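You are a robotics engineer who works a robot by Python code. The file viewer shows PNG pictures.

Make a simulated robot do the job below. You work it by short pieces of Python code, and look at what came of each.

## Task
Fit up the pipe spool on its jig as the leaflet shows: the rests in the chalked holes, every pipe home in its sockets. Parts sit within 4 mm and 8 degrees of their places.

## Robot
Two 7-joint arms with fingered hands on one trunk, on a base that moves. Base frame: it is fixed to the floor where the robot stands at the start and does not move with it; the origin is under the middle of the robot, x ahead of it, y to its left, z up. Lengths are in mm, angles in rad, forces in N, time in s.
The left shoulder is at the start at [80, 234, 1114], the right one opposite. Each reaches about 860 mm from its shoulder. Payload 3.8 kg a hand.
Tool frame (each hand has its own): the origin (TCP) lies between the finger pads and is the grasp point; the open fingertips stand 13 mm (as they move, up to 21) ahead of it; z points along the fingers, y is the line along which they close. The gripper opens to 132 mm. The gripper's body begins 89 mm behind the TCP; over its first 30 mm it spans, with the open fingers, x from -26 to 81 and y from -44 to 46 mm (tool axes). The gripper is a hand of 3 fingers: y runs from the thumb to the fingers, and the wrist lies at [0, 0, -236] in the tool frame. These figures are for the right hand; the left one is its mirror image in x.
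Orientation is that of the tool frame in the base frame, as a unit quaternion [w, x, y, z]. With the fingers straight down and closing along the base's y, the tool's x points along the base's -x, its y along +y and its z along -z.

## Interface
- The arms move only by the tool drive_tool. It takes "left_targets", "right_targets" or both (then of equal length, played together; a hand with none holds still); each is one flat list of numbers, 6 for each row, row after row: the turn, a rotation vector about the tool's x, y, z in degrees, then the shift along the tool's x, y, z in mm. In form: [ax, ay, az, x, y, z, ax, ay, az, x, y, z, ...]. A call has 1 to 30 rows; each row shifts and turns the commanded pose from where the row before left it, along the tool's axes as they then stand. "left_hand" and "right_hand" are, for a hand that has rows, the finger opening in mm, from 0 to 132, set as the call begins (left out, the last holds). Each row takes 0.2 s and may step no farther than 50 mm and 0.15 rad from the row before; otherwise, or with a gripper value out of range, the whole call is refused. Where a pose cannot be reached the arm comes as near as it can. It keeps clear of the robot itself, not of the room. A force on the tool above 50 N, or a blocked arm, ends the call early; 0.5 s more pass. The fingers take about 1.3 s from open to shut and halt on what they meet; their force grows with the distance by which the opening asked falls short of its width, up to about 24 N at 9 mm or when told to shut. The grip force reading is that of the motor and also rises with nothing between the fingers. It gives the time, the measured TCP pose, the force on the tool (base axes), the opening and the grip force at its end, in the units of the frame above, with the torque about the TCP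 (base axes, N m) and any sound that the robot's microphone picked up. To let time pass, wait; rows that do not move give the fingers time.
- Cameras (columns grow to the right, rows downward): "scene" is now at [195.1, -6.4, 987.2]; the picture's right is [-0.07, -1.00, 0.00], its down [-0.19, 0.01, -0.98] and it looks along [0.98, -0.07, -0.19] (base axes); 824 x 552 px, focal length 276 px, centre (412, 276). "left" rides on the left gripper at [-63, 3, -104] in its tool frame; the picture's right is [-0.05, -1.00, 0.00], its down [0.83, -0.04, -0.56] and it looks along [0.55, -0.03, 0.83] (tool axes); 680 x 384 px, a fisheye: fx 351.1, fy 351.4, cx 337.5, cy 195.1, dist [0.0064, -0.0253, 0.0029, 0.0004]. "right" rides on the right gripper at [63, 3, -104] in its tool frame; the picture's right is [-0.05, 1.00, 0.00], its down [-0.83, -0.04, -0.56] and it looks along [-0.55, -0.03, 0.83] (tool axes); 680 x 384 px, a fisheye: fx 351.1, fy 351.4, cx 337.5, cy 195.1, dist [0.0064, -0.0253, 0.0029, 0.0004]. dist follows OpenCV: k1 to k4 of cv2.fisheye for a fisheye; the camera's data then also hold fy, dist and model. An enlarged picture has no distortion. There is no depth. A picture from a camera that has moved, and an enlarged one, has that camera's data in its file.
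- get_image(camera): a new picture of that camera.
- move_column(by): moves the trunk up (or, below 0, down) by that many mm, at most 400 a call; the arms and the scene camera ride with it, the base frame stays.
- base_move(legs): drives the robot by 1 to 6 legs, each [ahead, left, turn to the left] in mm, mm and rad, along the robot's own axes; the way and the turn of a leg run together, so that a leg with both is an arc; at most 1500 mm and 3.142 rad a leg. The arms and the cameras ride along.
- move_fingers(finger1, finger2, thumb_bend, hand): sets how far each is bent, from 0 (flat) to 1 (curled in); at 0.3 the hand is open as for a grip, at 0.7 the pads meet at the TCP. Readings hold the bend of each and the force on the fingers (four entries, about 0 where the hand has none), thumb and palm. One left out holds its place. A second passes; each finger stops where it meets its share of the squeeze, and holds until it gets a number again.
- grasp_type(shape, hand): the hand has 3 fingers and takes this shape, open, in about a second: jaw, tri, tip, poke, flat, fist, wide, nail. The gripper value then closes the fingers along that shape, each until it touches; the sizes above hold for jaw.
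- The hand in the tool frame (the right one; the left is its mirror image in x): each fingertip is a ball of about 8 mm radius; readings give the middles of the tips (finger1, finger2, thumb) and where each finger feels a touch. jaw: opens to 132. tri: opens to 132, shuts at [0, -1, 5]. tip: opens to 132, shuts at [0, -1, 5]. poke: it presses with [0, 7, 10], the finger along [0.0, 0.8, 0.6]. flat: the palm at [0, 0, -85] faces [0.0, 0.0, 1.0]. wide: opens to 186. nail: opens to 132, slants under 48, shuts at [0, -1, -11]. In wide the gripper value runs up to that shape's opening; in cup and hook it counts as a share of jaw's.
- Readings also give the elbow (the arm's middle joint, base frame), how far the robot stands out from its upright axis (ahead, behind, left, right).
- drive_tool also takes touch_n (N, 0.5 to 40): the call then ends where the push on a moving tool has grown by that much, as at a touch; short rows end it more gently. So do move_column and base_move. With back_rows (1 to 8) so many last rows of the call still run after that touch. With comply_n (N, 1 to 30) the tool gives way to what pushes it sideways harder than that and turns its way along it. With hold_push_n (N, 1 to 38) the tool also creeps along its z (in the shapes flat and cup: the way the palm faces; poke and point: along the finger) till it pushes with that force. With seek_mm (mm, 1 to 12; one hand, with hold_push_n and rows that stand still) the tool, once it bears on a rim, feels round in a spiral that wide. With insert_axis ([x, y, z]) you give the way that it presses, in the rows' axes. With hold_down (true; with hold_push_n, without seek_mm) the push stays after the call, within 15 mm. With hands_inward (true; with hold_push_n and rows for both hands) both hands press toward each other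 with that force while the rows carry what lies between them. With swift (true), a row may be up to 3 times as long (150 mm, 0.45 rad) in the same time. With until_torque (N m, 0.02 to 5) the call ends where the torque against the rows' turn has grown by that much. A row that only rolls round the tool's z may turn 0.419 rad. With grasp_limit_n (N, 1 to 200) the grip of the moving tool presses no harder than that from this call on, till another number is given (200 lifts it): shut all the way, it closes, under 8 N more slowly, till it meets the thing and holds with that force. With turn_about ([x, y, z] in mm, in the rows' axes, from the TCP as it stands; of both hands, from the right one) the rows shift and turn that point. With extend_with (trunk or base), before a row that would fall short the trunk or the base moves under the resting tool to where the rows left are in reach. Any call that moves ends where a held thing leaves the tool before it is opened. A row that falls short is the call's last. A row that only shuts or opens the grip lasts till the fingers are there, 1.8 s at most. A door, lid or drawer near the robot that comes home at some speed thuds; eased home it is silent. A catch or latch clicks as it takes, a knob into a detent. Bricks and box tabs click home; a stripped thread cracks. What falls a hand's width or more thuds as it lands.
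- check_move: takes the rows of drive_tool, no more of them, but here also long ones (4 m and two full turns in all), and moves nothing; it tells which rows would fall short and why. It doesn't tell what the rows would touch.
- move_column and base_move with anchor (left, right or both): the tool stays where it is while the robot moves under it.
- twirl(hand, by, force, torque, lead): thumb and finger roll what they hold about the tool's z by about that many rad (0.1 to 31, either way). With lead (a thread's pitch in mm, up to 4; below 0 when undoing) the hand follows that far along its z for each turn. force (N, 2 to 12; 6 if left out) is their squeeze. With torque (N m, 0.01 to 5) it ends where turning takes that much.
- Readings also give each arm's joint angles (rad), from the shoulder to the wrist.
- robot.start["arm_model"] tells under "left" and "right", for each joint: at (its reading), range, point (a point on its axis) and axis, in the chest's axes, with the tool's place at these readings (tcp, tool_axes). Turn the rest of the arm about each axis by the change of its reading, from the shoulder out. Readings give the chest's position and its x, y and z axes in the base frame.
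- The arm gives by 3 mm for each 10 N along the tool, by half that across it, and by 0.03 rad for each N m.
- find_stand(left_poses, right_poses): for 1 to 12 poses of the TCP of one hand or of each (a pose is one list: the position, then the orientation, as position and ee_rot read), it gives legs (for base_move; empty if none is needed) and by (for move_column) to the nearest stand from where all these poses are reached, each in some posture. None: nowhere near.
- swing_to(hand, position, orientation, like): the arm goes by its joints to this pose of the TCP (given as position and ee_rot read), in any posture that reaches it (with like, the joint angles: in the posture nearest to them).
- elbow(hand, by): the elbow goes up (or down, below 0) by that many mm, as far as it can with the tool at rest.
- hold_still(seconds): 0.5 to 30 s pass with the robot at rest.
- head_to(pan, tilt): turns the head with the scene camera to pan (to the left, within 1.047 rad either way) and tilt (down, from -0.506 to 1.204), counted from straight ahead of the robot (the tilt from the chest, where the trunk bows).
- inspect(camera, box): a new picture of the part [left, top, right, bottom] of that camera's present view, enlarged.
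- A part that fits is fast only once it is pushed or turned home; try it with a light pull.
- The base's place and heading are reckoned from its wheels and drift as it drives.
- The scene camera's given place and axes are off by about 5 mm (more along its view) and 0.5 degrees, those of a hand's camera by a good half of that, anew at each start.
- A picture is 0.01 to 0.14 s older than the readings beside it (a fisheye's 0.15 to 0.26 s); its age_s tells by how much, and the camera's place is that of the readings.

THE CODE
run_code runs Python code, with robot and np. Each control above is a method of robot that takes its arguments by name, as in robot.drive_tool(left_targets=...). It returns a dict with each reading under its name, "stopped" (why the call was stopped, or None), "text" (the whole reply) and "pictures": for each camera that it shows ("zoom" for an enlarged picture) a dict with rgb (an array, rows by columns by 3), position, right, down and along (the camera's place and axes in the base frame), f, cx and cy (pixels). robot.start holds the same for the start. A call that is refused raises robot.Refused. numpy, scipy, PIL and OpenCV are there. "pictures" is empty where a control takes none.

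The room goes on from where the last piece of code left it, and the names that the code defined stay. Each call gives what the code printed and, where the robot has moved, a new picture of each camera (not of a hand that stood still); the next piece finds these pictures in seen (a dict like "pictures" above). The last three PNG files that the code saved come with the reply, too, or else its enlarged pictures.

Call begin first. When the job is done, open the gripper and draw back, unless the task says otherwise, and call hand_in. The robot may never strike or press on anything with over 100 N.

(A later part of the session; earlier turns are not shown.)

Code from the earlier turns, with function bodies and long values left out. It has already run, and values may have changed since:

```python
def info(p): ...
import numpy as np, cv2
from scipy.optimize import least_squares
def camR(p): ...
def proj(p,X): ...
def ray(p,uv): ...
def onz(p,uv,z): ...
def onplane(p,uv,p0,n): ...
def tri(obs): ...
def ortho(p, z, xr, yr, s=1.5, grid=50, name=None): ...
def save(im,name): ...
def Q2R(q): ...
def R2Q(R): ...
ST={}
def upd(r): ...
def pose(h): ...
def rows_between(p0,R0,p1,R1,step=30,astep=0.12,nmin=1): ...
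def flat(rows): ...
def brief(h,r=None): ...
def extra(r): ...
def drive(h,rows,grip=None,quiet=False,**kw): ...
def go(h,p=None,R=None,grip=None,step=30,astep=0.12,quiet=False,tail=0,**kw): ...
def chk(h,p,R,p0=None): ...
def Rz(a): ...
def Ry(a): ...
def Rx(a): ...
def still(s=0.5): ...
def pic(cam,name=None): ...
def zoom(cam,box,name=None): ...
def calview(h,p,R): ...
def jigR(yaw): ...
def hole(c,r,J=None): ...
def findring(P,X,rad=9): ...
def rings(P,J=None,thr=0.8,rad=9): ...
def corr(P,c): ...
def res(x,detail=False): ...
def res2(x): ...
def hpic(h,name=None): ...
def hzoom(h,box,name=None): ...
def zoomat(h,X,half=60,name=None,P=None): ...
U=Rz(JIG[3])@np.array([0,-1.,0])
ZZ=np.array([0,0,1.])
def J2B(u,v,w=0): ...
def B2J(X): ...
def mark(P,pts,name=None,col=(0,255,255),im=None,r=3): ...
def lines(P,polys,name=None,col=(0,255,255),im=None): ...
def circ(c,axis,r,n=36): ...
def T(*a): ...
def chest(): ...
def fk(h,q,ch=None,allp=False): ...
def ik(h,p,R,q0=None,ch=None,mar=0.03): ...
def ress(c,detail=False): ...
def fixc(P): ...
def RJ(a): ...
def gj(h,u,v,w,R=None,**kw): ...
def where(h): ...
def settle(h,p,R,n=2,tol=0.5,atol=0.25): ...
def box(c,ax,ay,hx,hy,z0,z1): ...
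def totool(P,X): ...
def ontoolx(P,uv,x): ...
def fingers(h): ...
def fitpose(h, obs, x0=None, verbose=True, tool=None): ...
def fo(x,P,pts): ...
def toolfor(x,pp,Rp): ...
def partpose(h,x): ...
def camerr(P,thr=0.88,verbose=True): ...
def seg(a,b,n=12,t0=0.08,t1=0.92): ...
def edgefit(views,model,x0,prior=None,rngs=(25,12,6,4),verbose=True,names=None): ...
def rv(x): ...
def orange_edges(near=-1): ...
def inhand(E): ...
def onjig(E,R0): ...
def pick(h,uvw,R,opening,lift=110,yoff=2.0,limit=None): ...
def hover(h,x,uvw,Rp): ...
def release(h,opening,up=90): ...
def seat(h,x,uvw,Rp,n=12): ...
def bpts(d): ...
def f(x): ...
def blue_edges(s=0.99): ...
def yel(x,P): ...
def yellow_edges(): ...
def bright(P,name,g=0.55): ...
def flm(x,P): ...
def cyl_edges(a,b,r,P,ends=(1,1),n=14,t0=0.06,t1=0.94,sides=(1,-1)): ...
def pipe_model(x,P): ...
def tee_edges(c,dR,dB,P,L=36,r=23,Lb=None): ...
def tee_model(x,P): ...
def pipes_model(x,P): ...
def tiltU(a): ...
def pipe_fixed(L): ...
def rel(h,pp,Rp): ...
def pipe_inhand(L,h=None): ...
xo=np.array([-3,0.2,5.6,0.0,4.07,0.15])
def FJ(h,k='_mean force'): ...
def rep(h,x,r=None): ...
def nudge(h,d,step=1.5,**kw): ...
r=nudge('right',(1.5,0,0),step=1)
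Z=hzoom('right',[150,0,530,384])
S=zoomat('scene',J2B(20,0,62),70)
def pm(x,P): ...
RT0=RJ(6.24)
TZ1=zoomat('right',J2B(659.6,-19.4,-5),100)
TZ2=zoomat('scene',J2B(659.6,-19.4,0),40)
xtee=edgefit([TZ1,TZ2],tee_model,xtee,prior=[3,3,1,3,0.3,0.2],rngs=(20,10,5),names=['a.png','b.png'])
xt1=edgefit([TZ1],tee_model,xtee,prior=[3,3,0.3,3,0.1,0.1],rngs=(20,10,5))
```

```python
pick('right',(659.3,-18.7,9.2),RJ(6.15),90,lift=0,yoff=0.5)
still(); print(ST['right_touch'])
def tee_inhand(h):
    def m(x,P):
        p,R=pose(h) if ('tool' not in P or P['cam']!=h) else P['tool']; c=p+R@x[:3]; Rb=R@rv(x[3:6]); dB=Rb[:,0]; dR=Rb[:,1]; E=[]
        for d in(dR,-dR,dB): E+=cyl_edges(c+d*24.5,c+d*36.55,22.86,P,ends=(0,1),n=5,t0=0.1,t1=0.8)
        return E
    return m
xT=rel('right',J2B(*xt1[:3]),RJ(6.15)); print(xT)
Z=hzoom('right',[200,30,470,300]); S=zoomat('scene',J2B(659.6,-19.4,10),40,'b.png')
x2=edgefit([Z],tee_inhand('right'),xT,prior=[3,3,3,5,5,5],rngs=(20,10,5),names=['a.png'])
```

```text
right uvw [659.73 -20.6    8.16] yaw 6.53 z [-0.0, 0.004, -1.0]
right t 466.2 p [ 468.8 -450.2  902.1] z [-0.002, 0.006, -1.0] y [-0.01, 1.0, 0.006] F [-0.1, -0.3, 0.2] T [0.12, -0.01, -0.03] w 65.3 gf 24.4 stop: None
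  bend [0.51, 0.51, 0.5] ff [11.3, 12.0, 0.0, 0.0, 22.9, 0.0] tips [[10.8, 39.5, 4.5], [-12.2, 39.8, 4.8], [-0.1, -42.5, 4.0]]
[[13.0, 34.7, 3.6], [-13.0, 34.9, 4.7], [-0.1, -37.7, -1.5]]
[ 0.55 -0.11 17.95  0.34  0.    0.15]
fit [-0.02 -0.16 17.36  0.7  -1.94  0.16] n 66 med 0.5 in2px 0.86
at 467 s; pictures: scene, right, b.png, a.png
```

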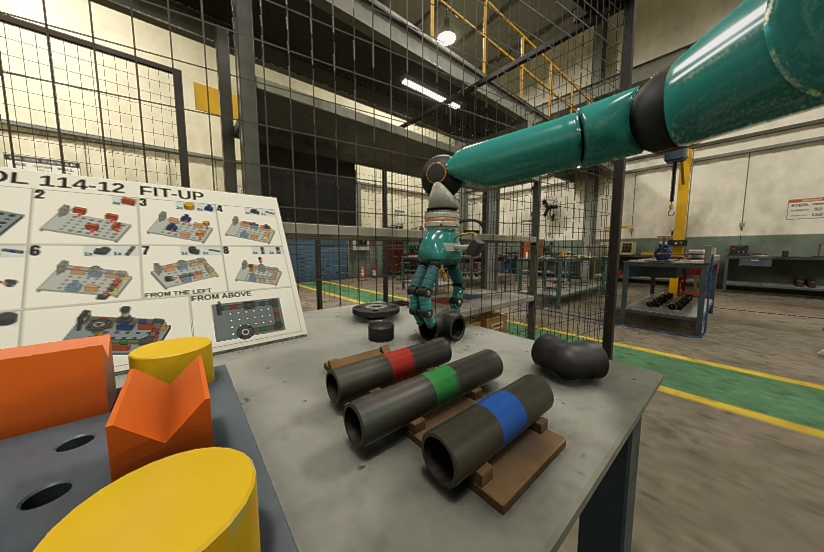

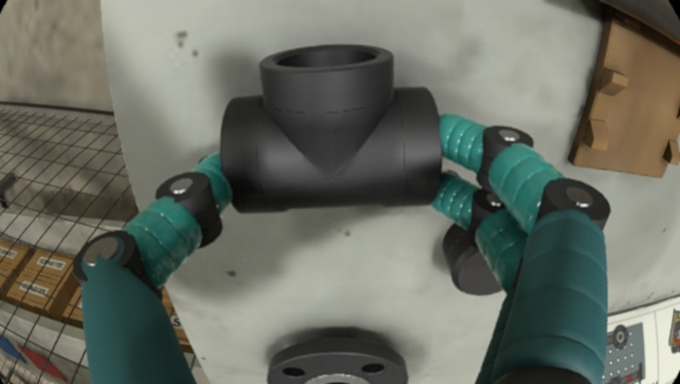

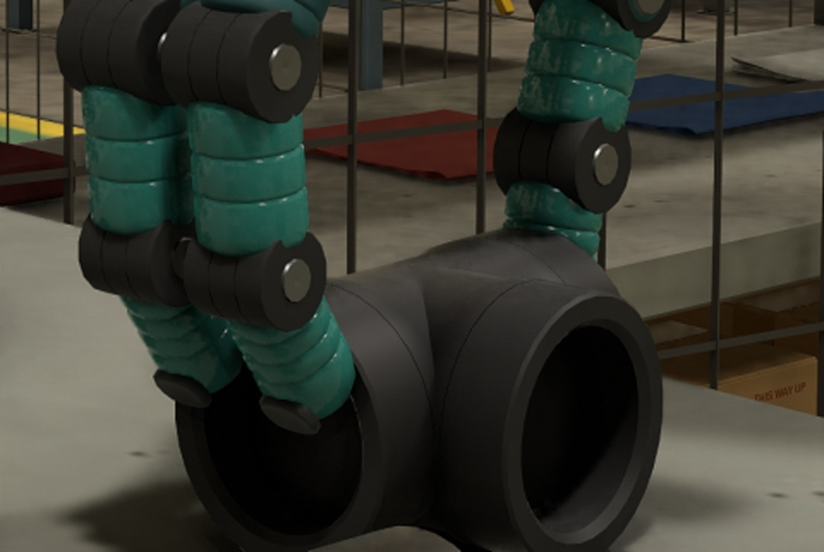

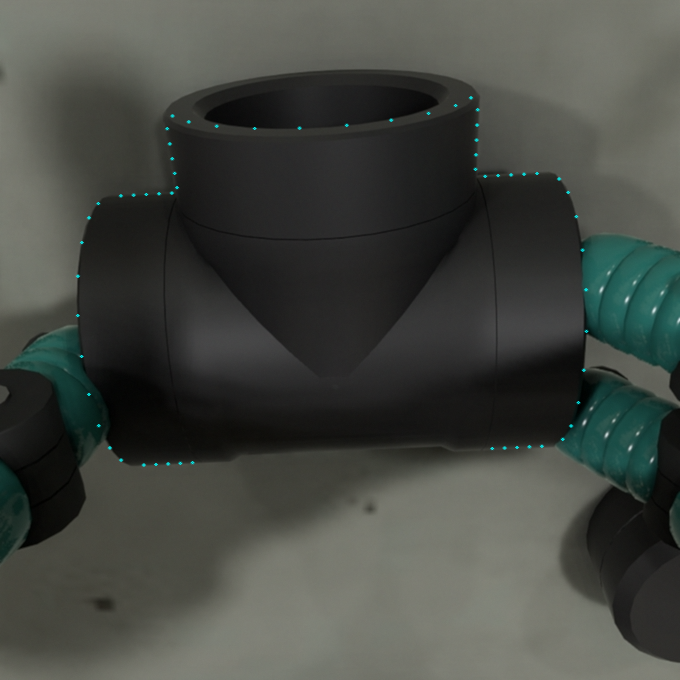

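```python
def collar(c,d,P,L=36.55,r=22.86,l0=24.5,sides=(1,-1),arc=True):
    C=np.asarray(P['position'],float); b=c+d*L
    E=cyl_edges(c+d*l0,b,r,P,ends=(0,0),n=5,t0=0.1,t1=0.8,sides=sides)
    if arc:
        e=(C-b)-((C-b)@d)*d; D=np.linalg.norm(e); e/=D; f=np.cross(d,e); th=np.arccos(min(0.99,r/D))
        if ('arcsign' in P and P['arcsign'].get(tuple(np.round(d).astype(int)),None)) or (C-b)@d>0: t=np.linspace(th*1.1,2*np.pi-th*1.1,12)[:,None]
        else: t=np.linspace(-th*0.88,th*0.88,12)[:,None]
        E.append(b-d*0.3+(r-0.4)*(np.cos(t)*e+np.sin(t)*f))
    return E
def fit_inhand(h,dirs):
    def m(x,P):
        p,R=pose(h) if P['cam']!=h else P['tool']; c=p+R@x[:3]; Rb=R@rv(x[3:6]); E=[]
        for d in dirs: E+=collar(c,Rb@np.array(d,float),P)
        return E
    return m
TEE=[(0,1,0),(0,-1,0),(1,0,0)]
p,R=pose('right'); go('right',p+[0,0,15],R,step=4); still(1); print(ST['right_mean force'],ST['right_touch']); fingers('right')
Z=hzoom('right',[200,30,470,300]); S=zoomat('scene',J2B(659.6,-19.4,20),40,'b.png')
xT=edgefit([Z],fit_inhand('right',TEE),xT,prior=[3,3,3,8,8,8],rngs=(30,20,10,5),names=['a.png'])
```

```text
right t 467.9 p [ 469.2 -449.   917.4] z [-0.002, 0.002, -1.0] y [-0.012, 1.0, 0.002] F [0.2, 0.2, -5.2] T [0.0, -0.01, 0.01] w 65.5 gf 23.9 stop: None
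   err [0.3 1.2 0.3] ang 0.28 q [1.555, 1.7, -1.244, 1.705, 1.768, -1.433, -1.201]
[-0.05, -0.27, -5.2] [[12.2, 35.0, 3.9], [-12.4, 34.5, 5.1], [0.4, -37.7, -1.0]]
  bend [0.51, 0.51, 0.5] ff [12.2, 12.5, 0.0, 0.0, 24.0, 0.0] tips [[10.8, 39.5, 4.5], [-12.2, 39.8, 4.8], [-0.1, -42.5, 4.0]]
fit [ 1.38 -1.57 17.26  1.15 -0.56 -0.03] n 72 med 0.41 in2px 0.94
at 469 s; pictures: scene, right, b.png, a.png
```

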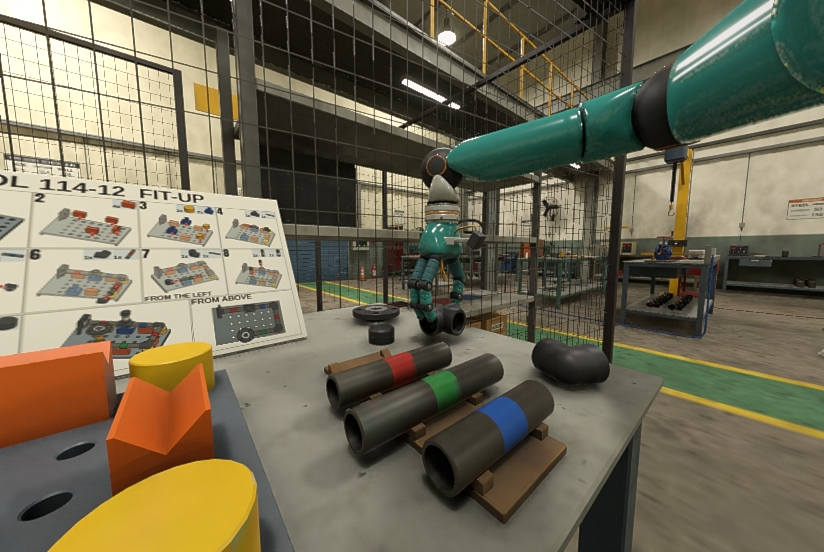

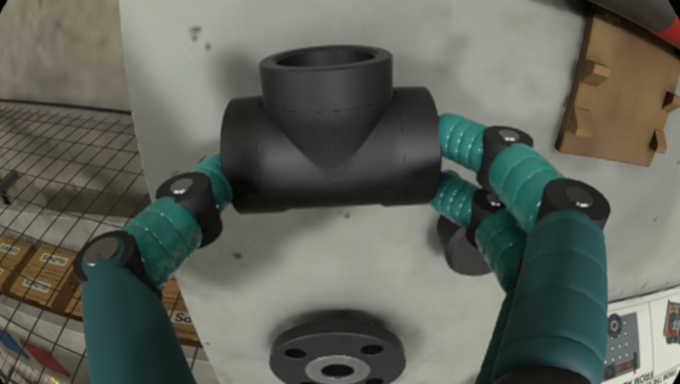

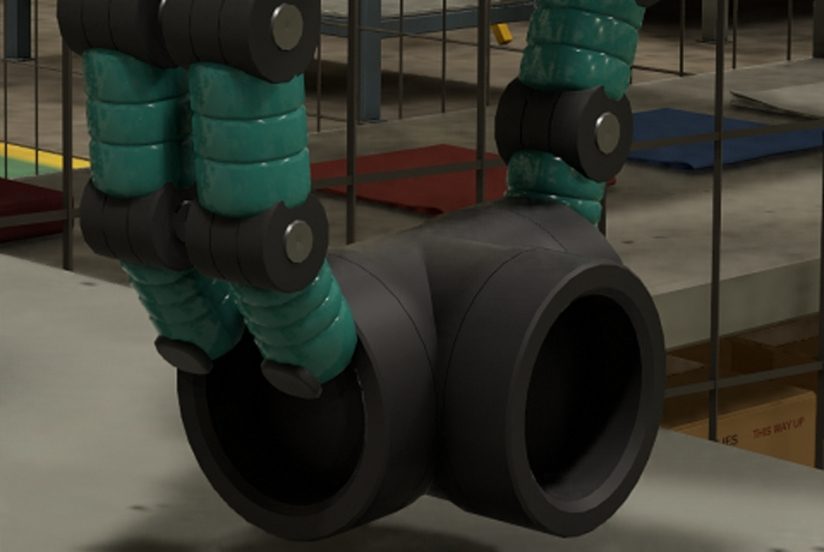

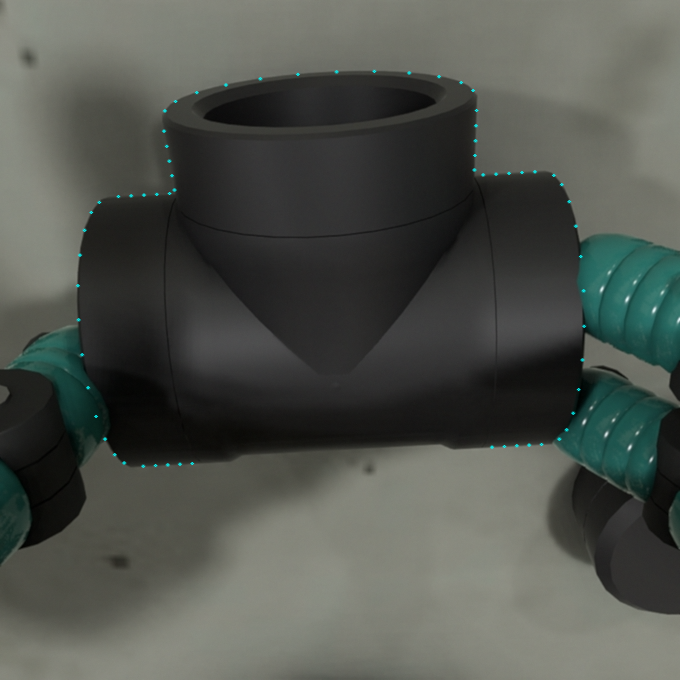

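```python
def frame(x,z):
    x=np.array(x,float);z=np.array(z,float); x/=np.linalg.norm(x); z=z-(z@x)*x; z/=np.linalg.norm(z); return np.c_[x,np.cross(z,x),z]
a=np.radians(40)
Bd=-U*np.cos(a)+ZZ*np.sin(a); Nd=U*np.sin(a)+ZZ*np.cos(a)
RHO=frame(Bd,-Nd); CHO=J2B(190,85,150)
pt,Rt=toolfor(xT,CHO,RHO)
RL=np.c_[np.cross(-Nd,-Bd),-Nd,-Bd]; print(RL)
pl=CHO+Bd*33
print(ik('right',pt,Rt,[1.8,1,-1.2,1.8,1.8,-1.2,1.0]),ik('left',pl,RL),ik('left',pl+Bd*70,RL))
p,R=pose('right'); go('right',p+[0,0,130],R,step=20,quiet=True)
gj('right',450,70,160,RJ(-45),step=25,astep=0.1,quiet=True)
gj('right',260,85,165,RJ(-90),step=25,astep=0.1,quiet=True)
go('right',pt,Rt,step=20,astep=0.07); robot.head_to(pan=0.1,tilt=0.0); still(1); fingers('right')
Z=hzoom('right',[200,30,470,300]); S=zoomat('scene',CHO,80)
xT=edgefit([Z],fit_inhand('right',TEE),xT,prior=[3,3,3,8,8,8],rngs=(20,10,5),names=['a.png'])
mark(S,np.concatenate(fit_inhand('right',TEE)(xT,S)),'b.png',r=1);
```

```text
[[-1.    0.06 -0.08]
 [ 0.1   0.64 -0.76]
 [ 0.   -0.77 -0.64]]
(array([ 1.87,  1.15, -1.06,  2.14,  1.84, -1.  ,  1.56]), 0.003541922566610879) (array([ 1.34,  1.11, -0.47,  2.04, -1.12,  1.28, -0.47]), 0.0037706859311526664) (array([ 1.37,  1.26, -0.41,  1.95, -0.93,  1.36, -0.58]), 0.002896816230133368)
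right t 478.1 p [ 411.8   14.6 1057.3] z [0.073, 0.645, -0.761] y [0.994, -0.106, 0.006] F [-0.4, 0.5, -5.3] T [-0.11, -0.04, 0.02] w 64.6 gf 23.9 stop: None
   err [-0.23 -0.17  1.33] ang 0.66 q [1.843, 1.14, -1.045, 2.129, 1.841, -1.009, 1.543]
  bend [0.51, 0.51, 0.5] ff [11.8, 12.4, 0.1, 0.0, 23.9, 0.0] tips [[10.8, 39.5, 4.5], [-12.2, 39.8, 4.8], [-0.6, -42.5, 4.2]]
fit [-0.52 -1.85 17.15  2.13 -7.77  0.07] n 72 med 0.33 in2px 0.85
at 481 s; pictures: scene, right, a.png, b.png
```

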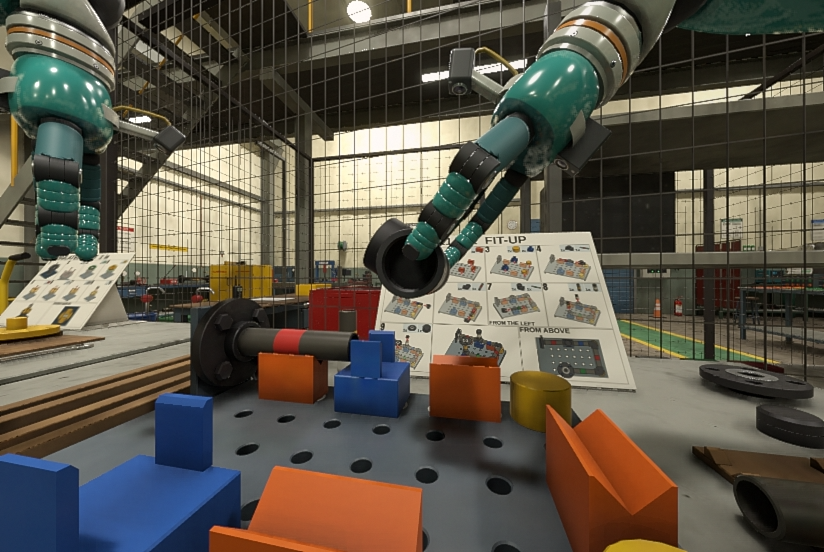

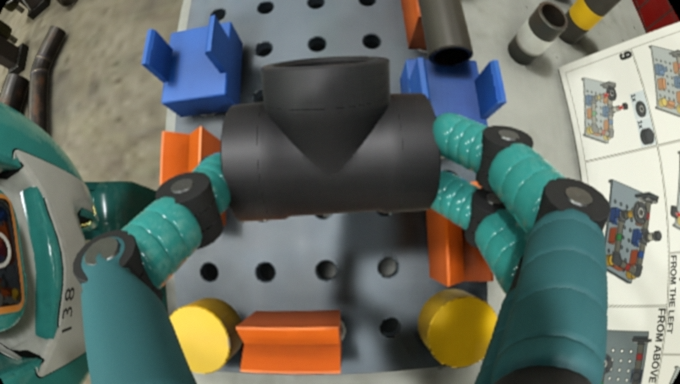

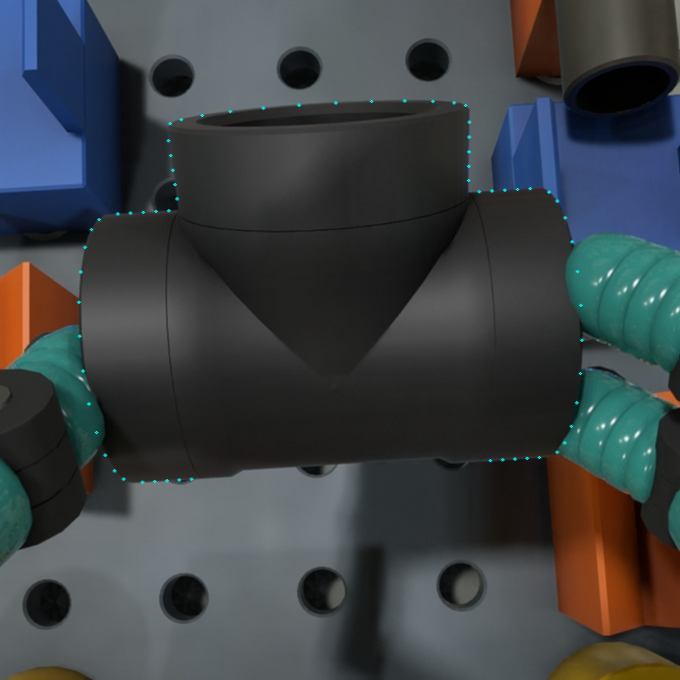

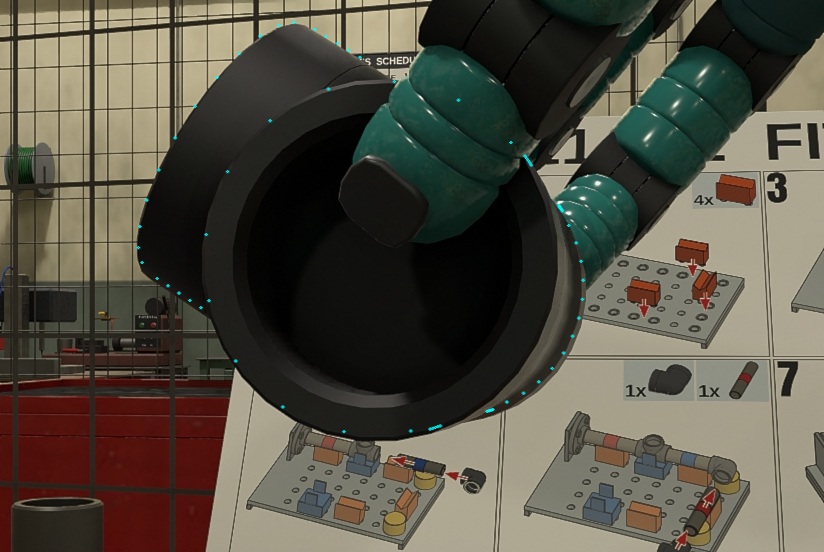

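```python
def lefttake(xT,depth=32,back=0):
    c,Rb=partpose('right',xT); B=Rb[:,0]; mN=Rb[:,2]
    return c+B*(depth+back),np.c_[np.cross(mN,-B),mN,-B]
pl,RL=lefttake(xT,back=75)
go('left',pl+[0,30,10],RL,grip=68,step=35,astep=0.14,quiet=True)
pl,RL=lefttake(xT,back=40); go('left',pl,RL,step=20); still(0.6)
Z=hzoom('right',[200,30,470,300]); 
xT=edgefit([Z],fit_inhand('right',TEE),xT,prior=[3,3,3,8,8,8],rngs=(20,10,5))
ZL=hzoom('left',[200,0,470,270]); mark(ZL,np.concatenate(fit_inhand('right',TEE)(xT,ZL)),'a.png',r=1)
S=zoomat('scene',CHO+[0,30,40],170,'b.png')
```

```text
left t 485.1 p [ 417.8   87.3 1083.4] z [-0.087, -0.837, -0.541] y [0.021, 0.541, -0.841] F [-0.6, -0.6, 0.3] T [-0.01, -0.02, 0.02] w 67.0 gf 0.0 stop: None
   err [0.22 1.22 0.09] ang 0.46 q [1.312, 1.323, -0.552, 2.004, -0.845, 1.121, -0.707]
fit [ 0.81 -1.65 15.49  0.48 -1.18  0.36] n 40 med 0.84 in2px 0.7
at 486 s; pictures: scene, right, left, a.png, b.png
```

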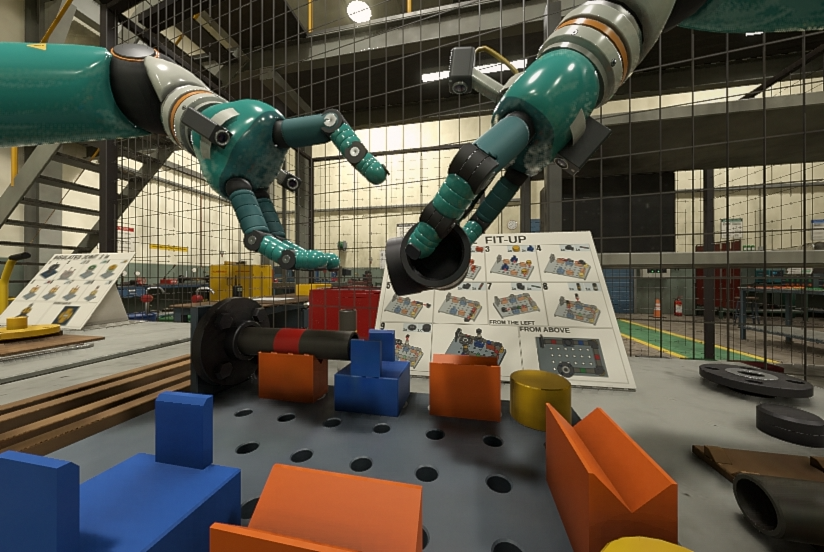

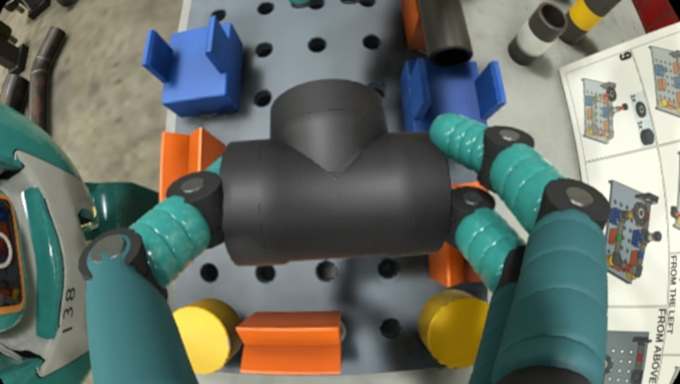

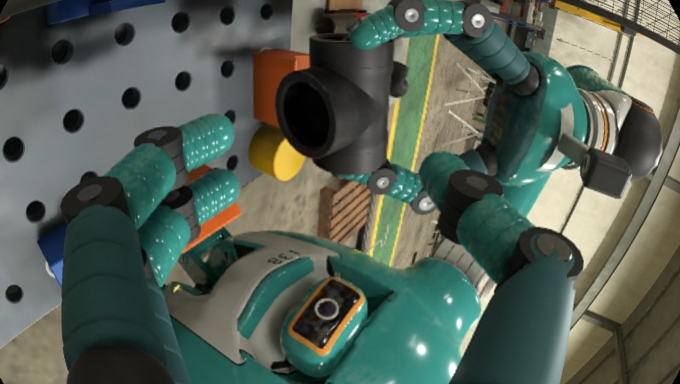

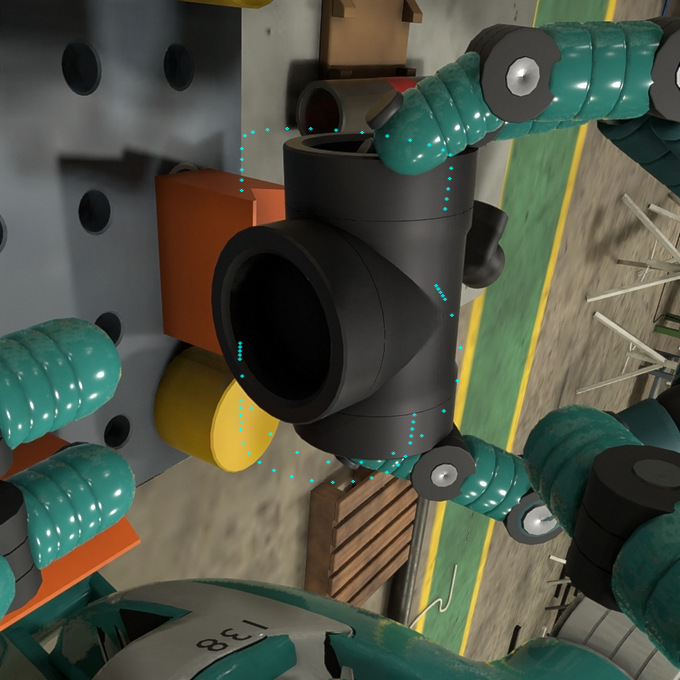

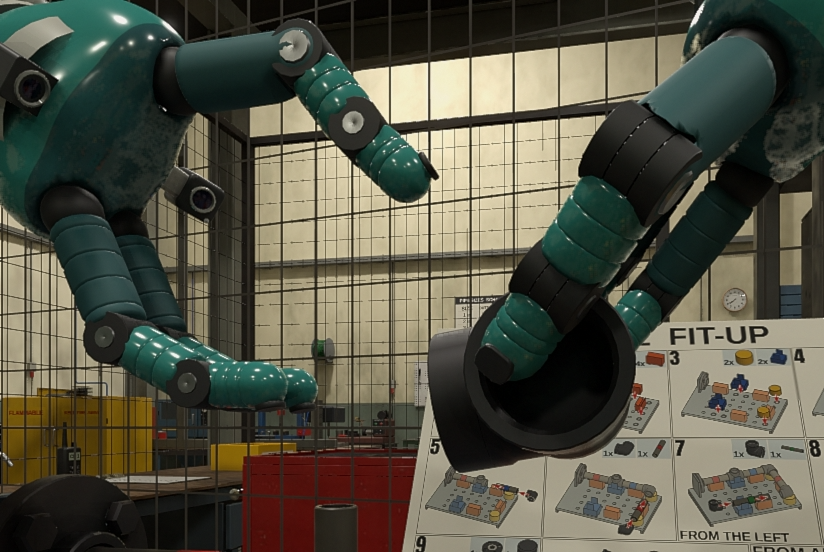

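```python
Zold=Z; fingers('right'); print(ST['right_touch'])
still(0.5); fingers('right'); print(ST['right_touch'],ST['right_mean force'],ST['right_wrist_torque'])
Z=hzoom('right',[200,30,470,300]); ZL=hzoom('left',[200,0,470,270]); S=zoomat('scene',CHO,80)
x0=np.array([-4,-1,5,0,-48,0.])
xa=edgefit([Zold],fit_inhand('right',TEE),x0,prior=[6,6,6,10,10,10],rngs=(40,30,20,10,5))
xT=edgefit([Z,ZL,S],fit_inhand('right',TEE),xa,prior=[6,6,6,10,10,10],rngs=(30,20,10,5),names=['a.png','b.png','c.png'])
```

```text
bend [0.5, 0.58, 0.52] ff [15.9, 7.0, 0.0, 0.0, 24.2, 0.1] tips [[10.8, 39.5, 4.5], [-12.6, 29.0, 3.6], [0.0, -36.8, 3.0]]
[[10.7, 36.6, 5.1], [-10.9, 34.5, -9.4], [3.0, -36.3, -8.7]]
  bend [0.5, 0.58, 0.52] ff [15.9, 7.0, 0.0, 0.0, 24.1, 0.0] tips [[10.8, 39.5, 4.5], [-12.6, 29.0, 3.6], [0.0, -36.8, 3.0]]
[[9.6, 36.0, 5.3], [-10.2, 34.3, -8.8], [3.2, -35.4, -9.2]] [0.15, 0.31, -5.89] [-0.01, -0.01, -0.01]
fit [-10.05  -2.08   3.6    5.1  -50.06   0.12] n 72 med 0.46 in2px 0.92
fit [-10.24  -2.14   3.67   5.9  -51.02   0.47] n 198 med 1.1 in2px 0.73
at 486 s; pictures: scene, a.png, b.png, c.png
```

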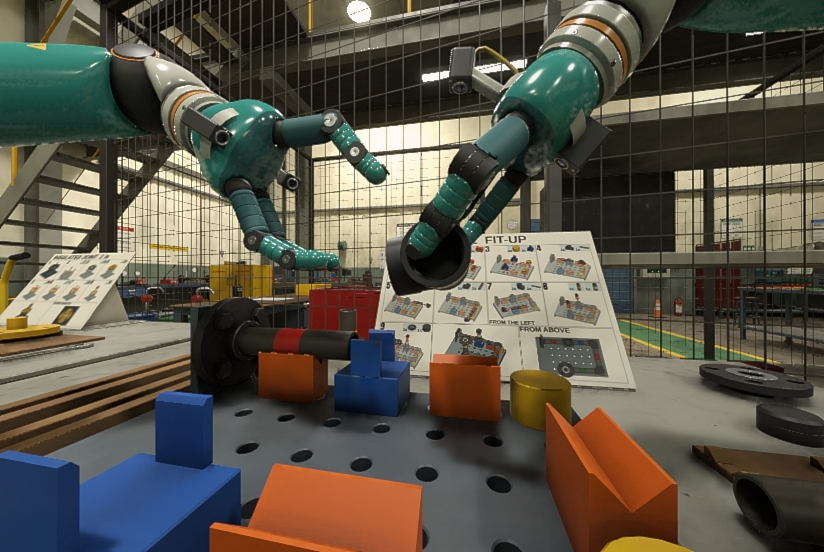

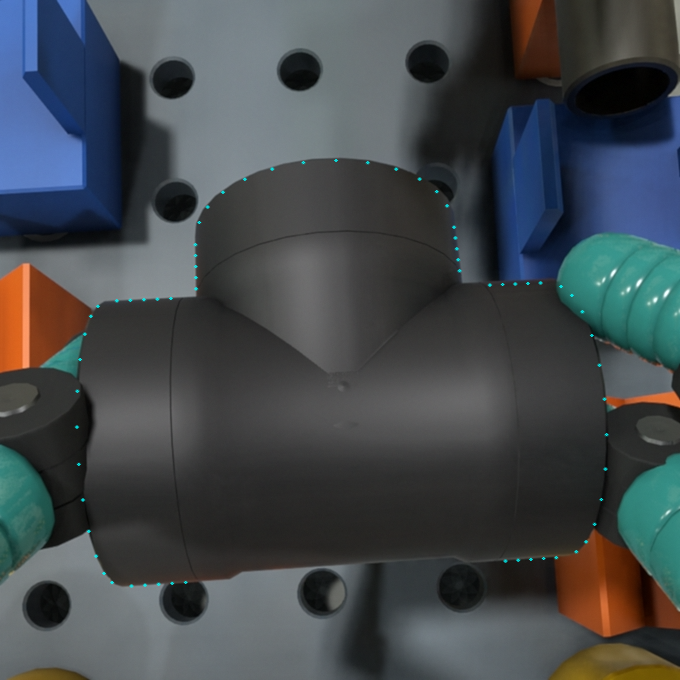

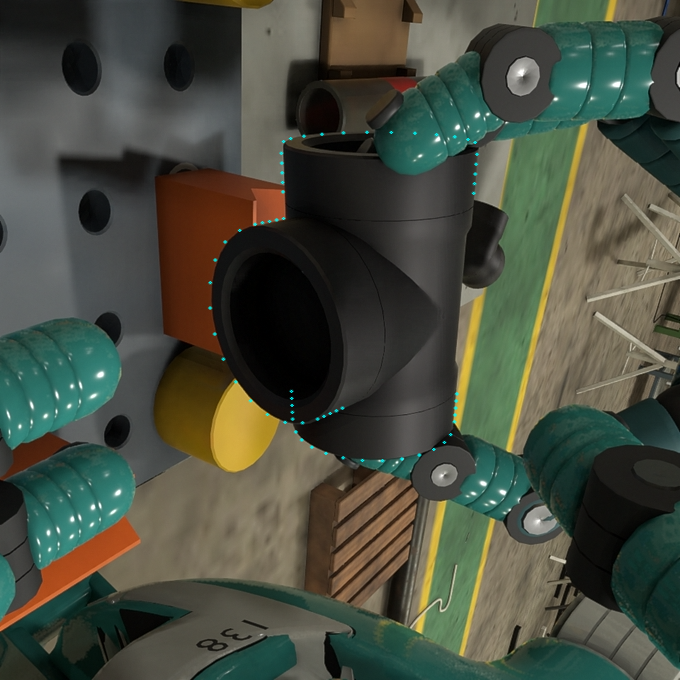

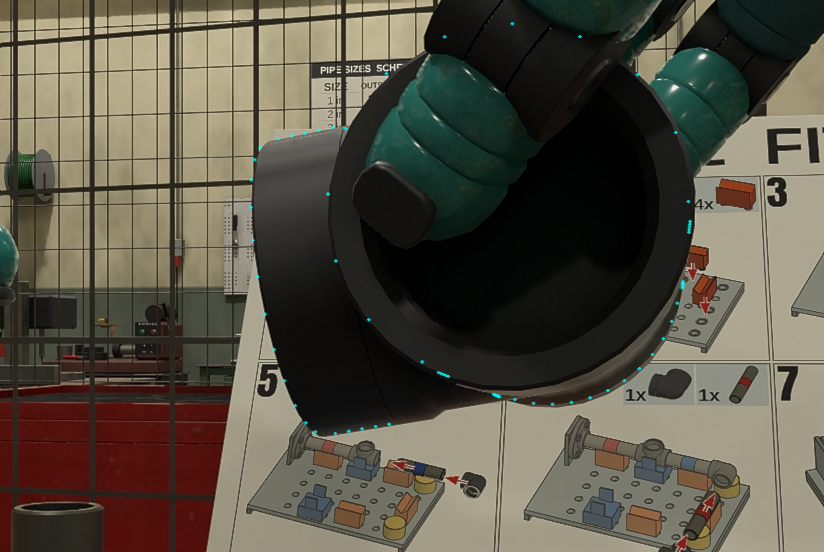

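```python
p,R=pose('left'); go('left',p-R[:,2]*25,R,quiet=True)
a=np.radians(16)
Bd=-U*np.cos(a)+ZZ*np.sin(a); Nd=U*np.sin(a)+ZZ*np.cos(a)
CHO=J2B(190,85,165)
pt,Rt=toolfor(xT,CHO,frame(Bd,-Nd)); print(ik('right',pt,Rt))
go('right',pt,Rt,step=15,astep=0.06); still(0.5); fingers('right')
Z=hzoom('right',[200,30,470,300]); 
xT=edgefit([Z],fit_inhand('right',TEE),xT,prior=[3,3,3,8,8,8],rngs=(20,10,5))
pl,RL=lefttake(xT,back=45); print(ik('left',pl,RL)); go('left',pl,RL,step=20,astep=0.12); still(0.6)
Z=hzoom('right',[200,30,470,300]); 
xT=edgefit([Z],fit_inhand('right',TEE),xT,prior=[3,3,3,8,8,8],rngs=(20,10,5))
ZL=hzoom('left',[200,0,470,270]); 
xL=rel('left',*partpose('right',xT)); print(xL)
xL2=edgefit([ZL],fit_inhand('left',TEE),xL,prior=[3,3,3,3,3,3],rngs=(15,10,5),names=['a.png'])
S=zoomat('scene',CHO+[0,30,20],170,'b.png')
```

```text
(array([ 1.55,  1.26, -0.97,  2.3 ,  1.62, -0.47,  1.53]), 0.0036597589223798473)
right t 488.7 p [ 413.7   26.3 1068.1] z [0.181, 0.902, -0.392] y [0.984, -0.163, 0.079] F [0.3, -0.3, -6.2] T [0.04, -0.02, 0.01] w 45.4 gf 24.2 stop: None
   err [ 0.32 -1.19 -1.64] ang 0.43 q [1.545, 1.262, -0.963, 2.3, 1.614, -0.487, 1.534]
  bend [0.63, 0.57, 0.55] ff [11.6, 19.8, 0.0, 0.1, 27.2, 0.1] tips [[12.7, 21.7, 2.0], [-12.1, 31.2, 4.9], [-0.5, -30.7, 3.0]]
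fit [ -8.77  -1.03   0.53   2.56 -48.15  -3.03] n 47 med 1.13 in2px 0.64
(array([ 1.01,  1.29, -0.34,  2.02, -0.72,  1.01, -0.99]), 0.0021709687917119786)
left t 490.3 p [ 418.7   97.6 1085.4] z [-0.064, -0.944, -0.323] y [0.109, 0.315, -0.943] F [0.3, 0.3, -0.1] T [-0.01, 0.03, 0.04] w 67.0 gf 0.1 stop: None
   err [0.15 0.01 0.53] ang 0.36 q [1.03, 1.306, -0.367, 2.012, -0.705, 1.007, -1.007]
fit [ -8.03   1.21   0.34  -1.2  -65.16  -2.7 ] n 48 med 1.11 in2px 0.69
[ -1.15  -1.56  78.26 -56.91  56.48  79.91]
fit [ -2.12  -2.05  76.45 -55.64  53.76  81.61] n 68 med 1.09 in2px 0.69
at 491 s; pictures: scene, right, left, a.png, b.png
```

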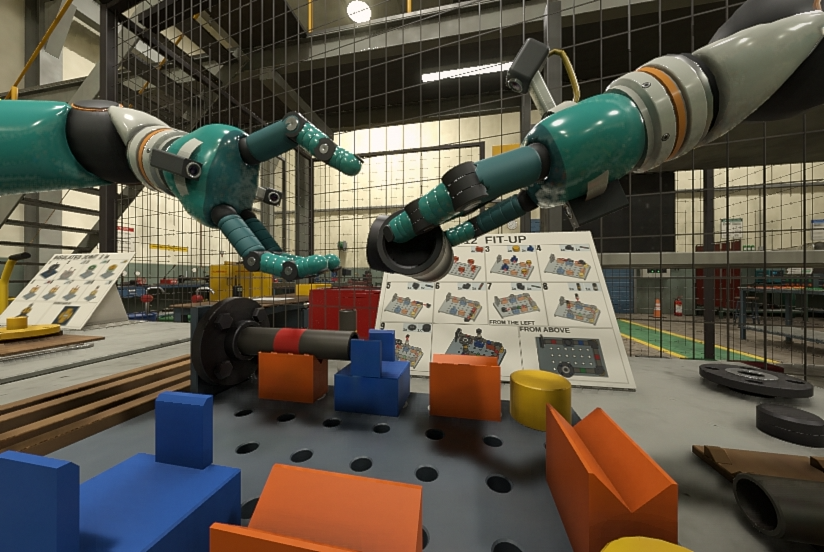

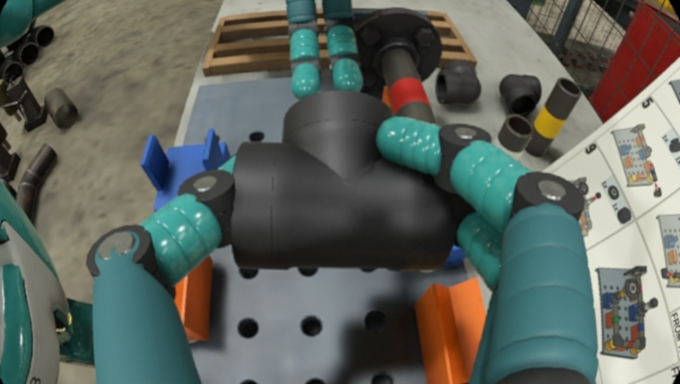

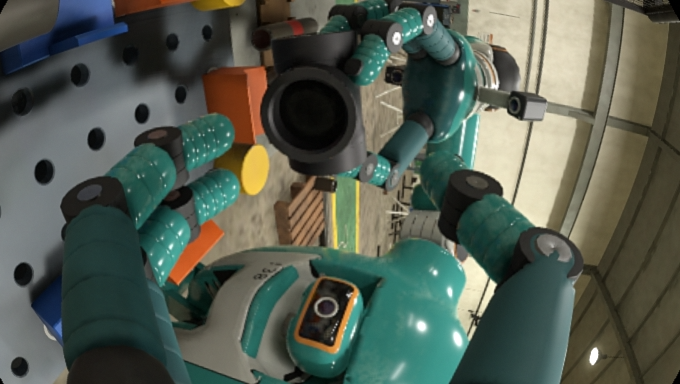

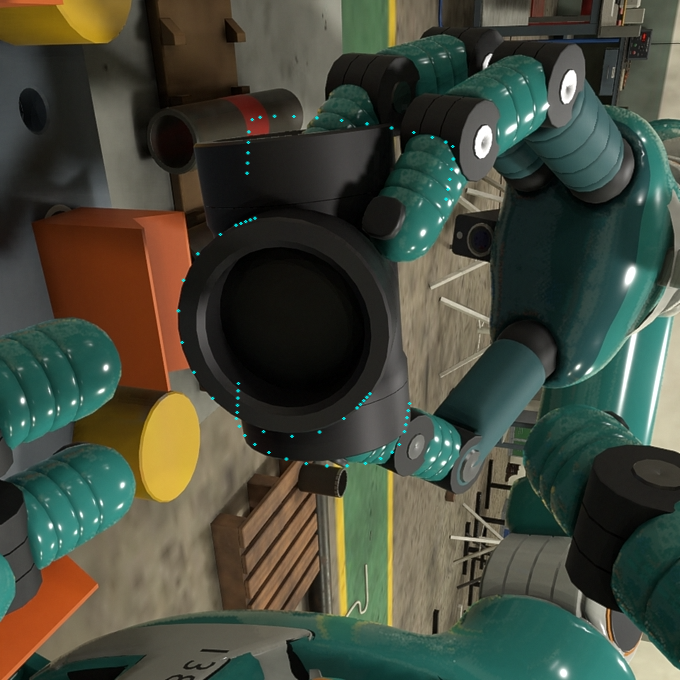

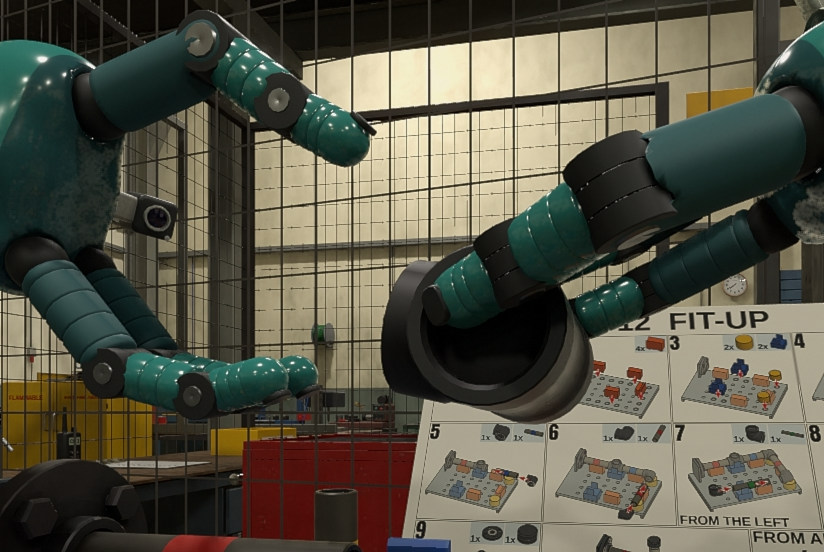

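```python
print(ST['right_touch'],ST['right_mean force']); fingers('right')
save(Z['rgb'],'c.png')
# start from picked points
def f(x):
    c,Rb=partpose('right',x); B=Rb[:,0]; Rr=Rb[:,1]
    return np.r_[proj(ZL,c+B*36.5)-(285,322),proj(S,c-Rr*36.5)-(493,335),proj(S,c+B*36.5)-(402,328),proj(S,c+Rr*36.5)-(535,365),proj(ZL,c+Rr*36.5)-(293,137)]
s=least_squares(f,xT); print(s.x,s.fun)
xT=edgefit([Z,ZL,S],fit_inhand('right',TEE),s.x,prior=[4,4,4,6,6,6],rngs=(15,10,5),names=['c.png','a.png','b.png'])
```

```text
[[5.7, 20.0, 5.8], [-8.4, 34.4, -5.0], [0.1, -32.3, -16.7]] [0.15, -0.17, -5.81]
  bend [0.63, 0.57, 0.55] ff [11.2, 20.1, 0.0, 0.0, 27.3, 0.0] tips [[12.7, 21.7, 2.0], [-12.1, 31.2, 4.9], [-0.5, -30.7, 3.0]]
[-14.93   1.17   3.46   6.08 -52.25   4.52] [-3.01  8.9  -6.51 -1.75 13.24 -1.94  1.67 -1.19 -1.38 -6.89]
fit [-13.81   1.17   2.81   8.58 -54.97   5.13] n 196 med 1.51 in2px 0.63
at 491 s; pictures: c.png, a.png, b.png
```

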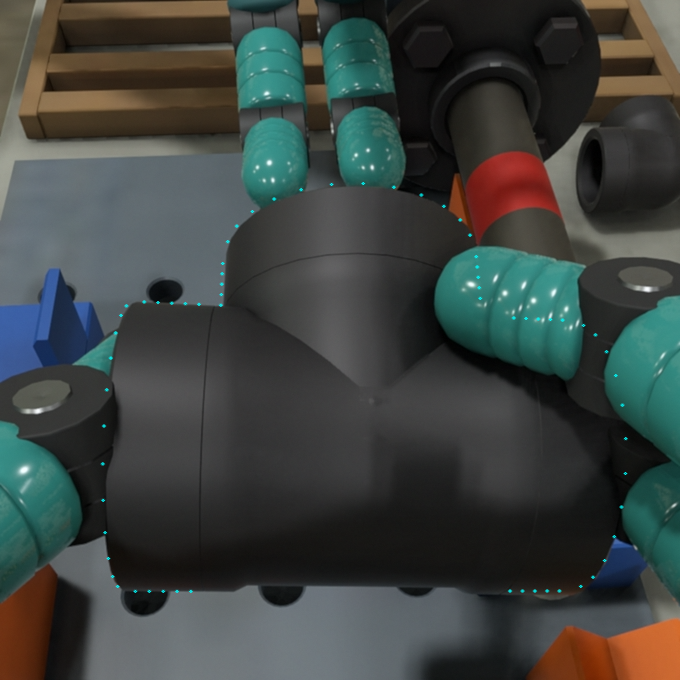

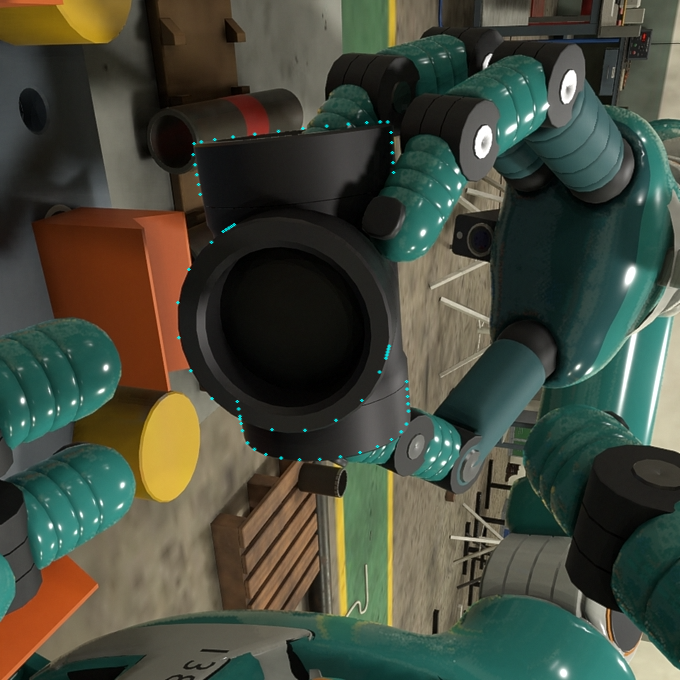

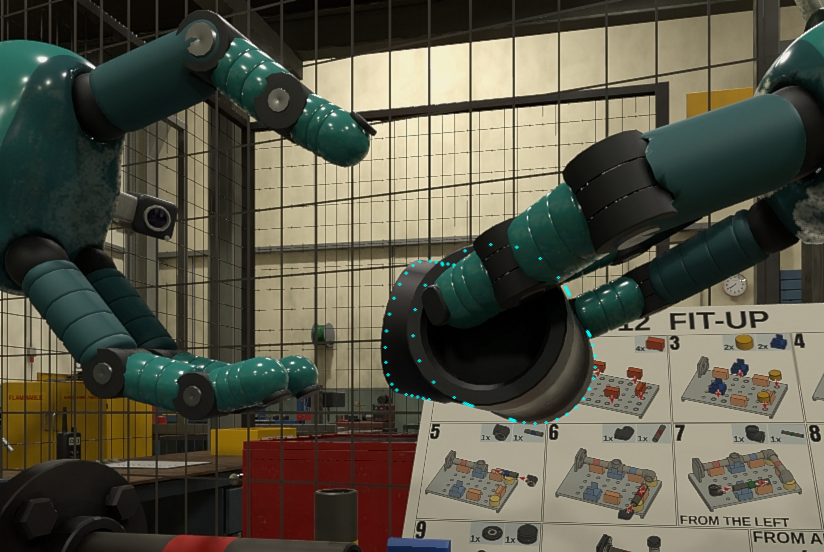

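```python
pl,RL=lefttake(xT,back=25); go('left',pl,RL,step=15,astep=0.1,touch_n=4); still(0.5); fingers('right')
ZL=hzoom('left',[200,0,470,270]); Z=hzoom('right',[200,30,470,300]); S=zoomat('scene',CHO+[0,10,0],110)
xT=edgefit([Z,ZL,S],fit_inhand('right',TEE),xT,prior=[4,4,4,6,6,6],rngs=(15,10,5),names=['c.png','a.png','b.png'])
print(rel('left',*partpose('right',xT)))
```

```text
left t 492.5 p [ 424.9   78.2 1067.3] z [-0.155, -0.967, -0.203] y [-0.061, 0.215, -0.975] F [0.6, -0.2, 0.8] T [0.04, 0.0, -0.04] w 67.0 gf 0.0 stop: None
   err [0.99 0.05 0.09] ang 0.3 q [1.025, 1.175, -0.431, 1.925, -0.646, 1.031, -0.986]
  bend [0.62, 0.57, 0.56] ff [9.6, 19.2, 0.0, 0.0, 25.7, 0.0] tips [[12.6, 20.7, 2.9], [-12.1, 31.2, 4.9], [-0.5, -30.7, 3.0]]
fit [-14.17   1.37   3.04   7.89 -54.15   5.36] n 187 med 1.99 in2px 0.5
[  0.59   0.56  57.32 -70.29  69.91  69.58]
at 493 s; pictures: scene, left, c.png, a.png, b.png
```

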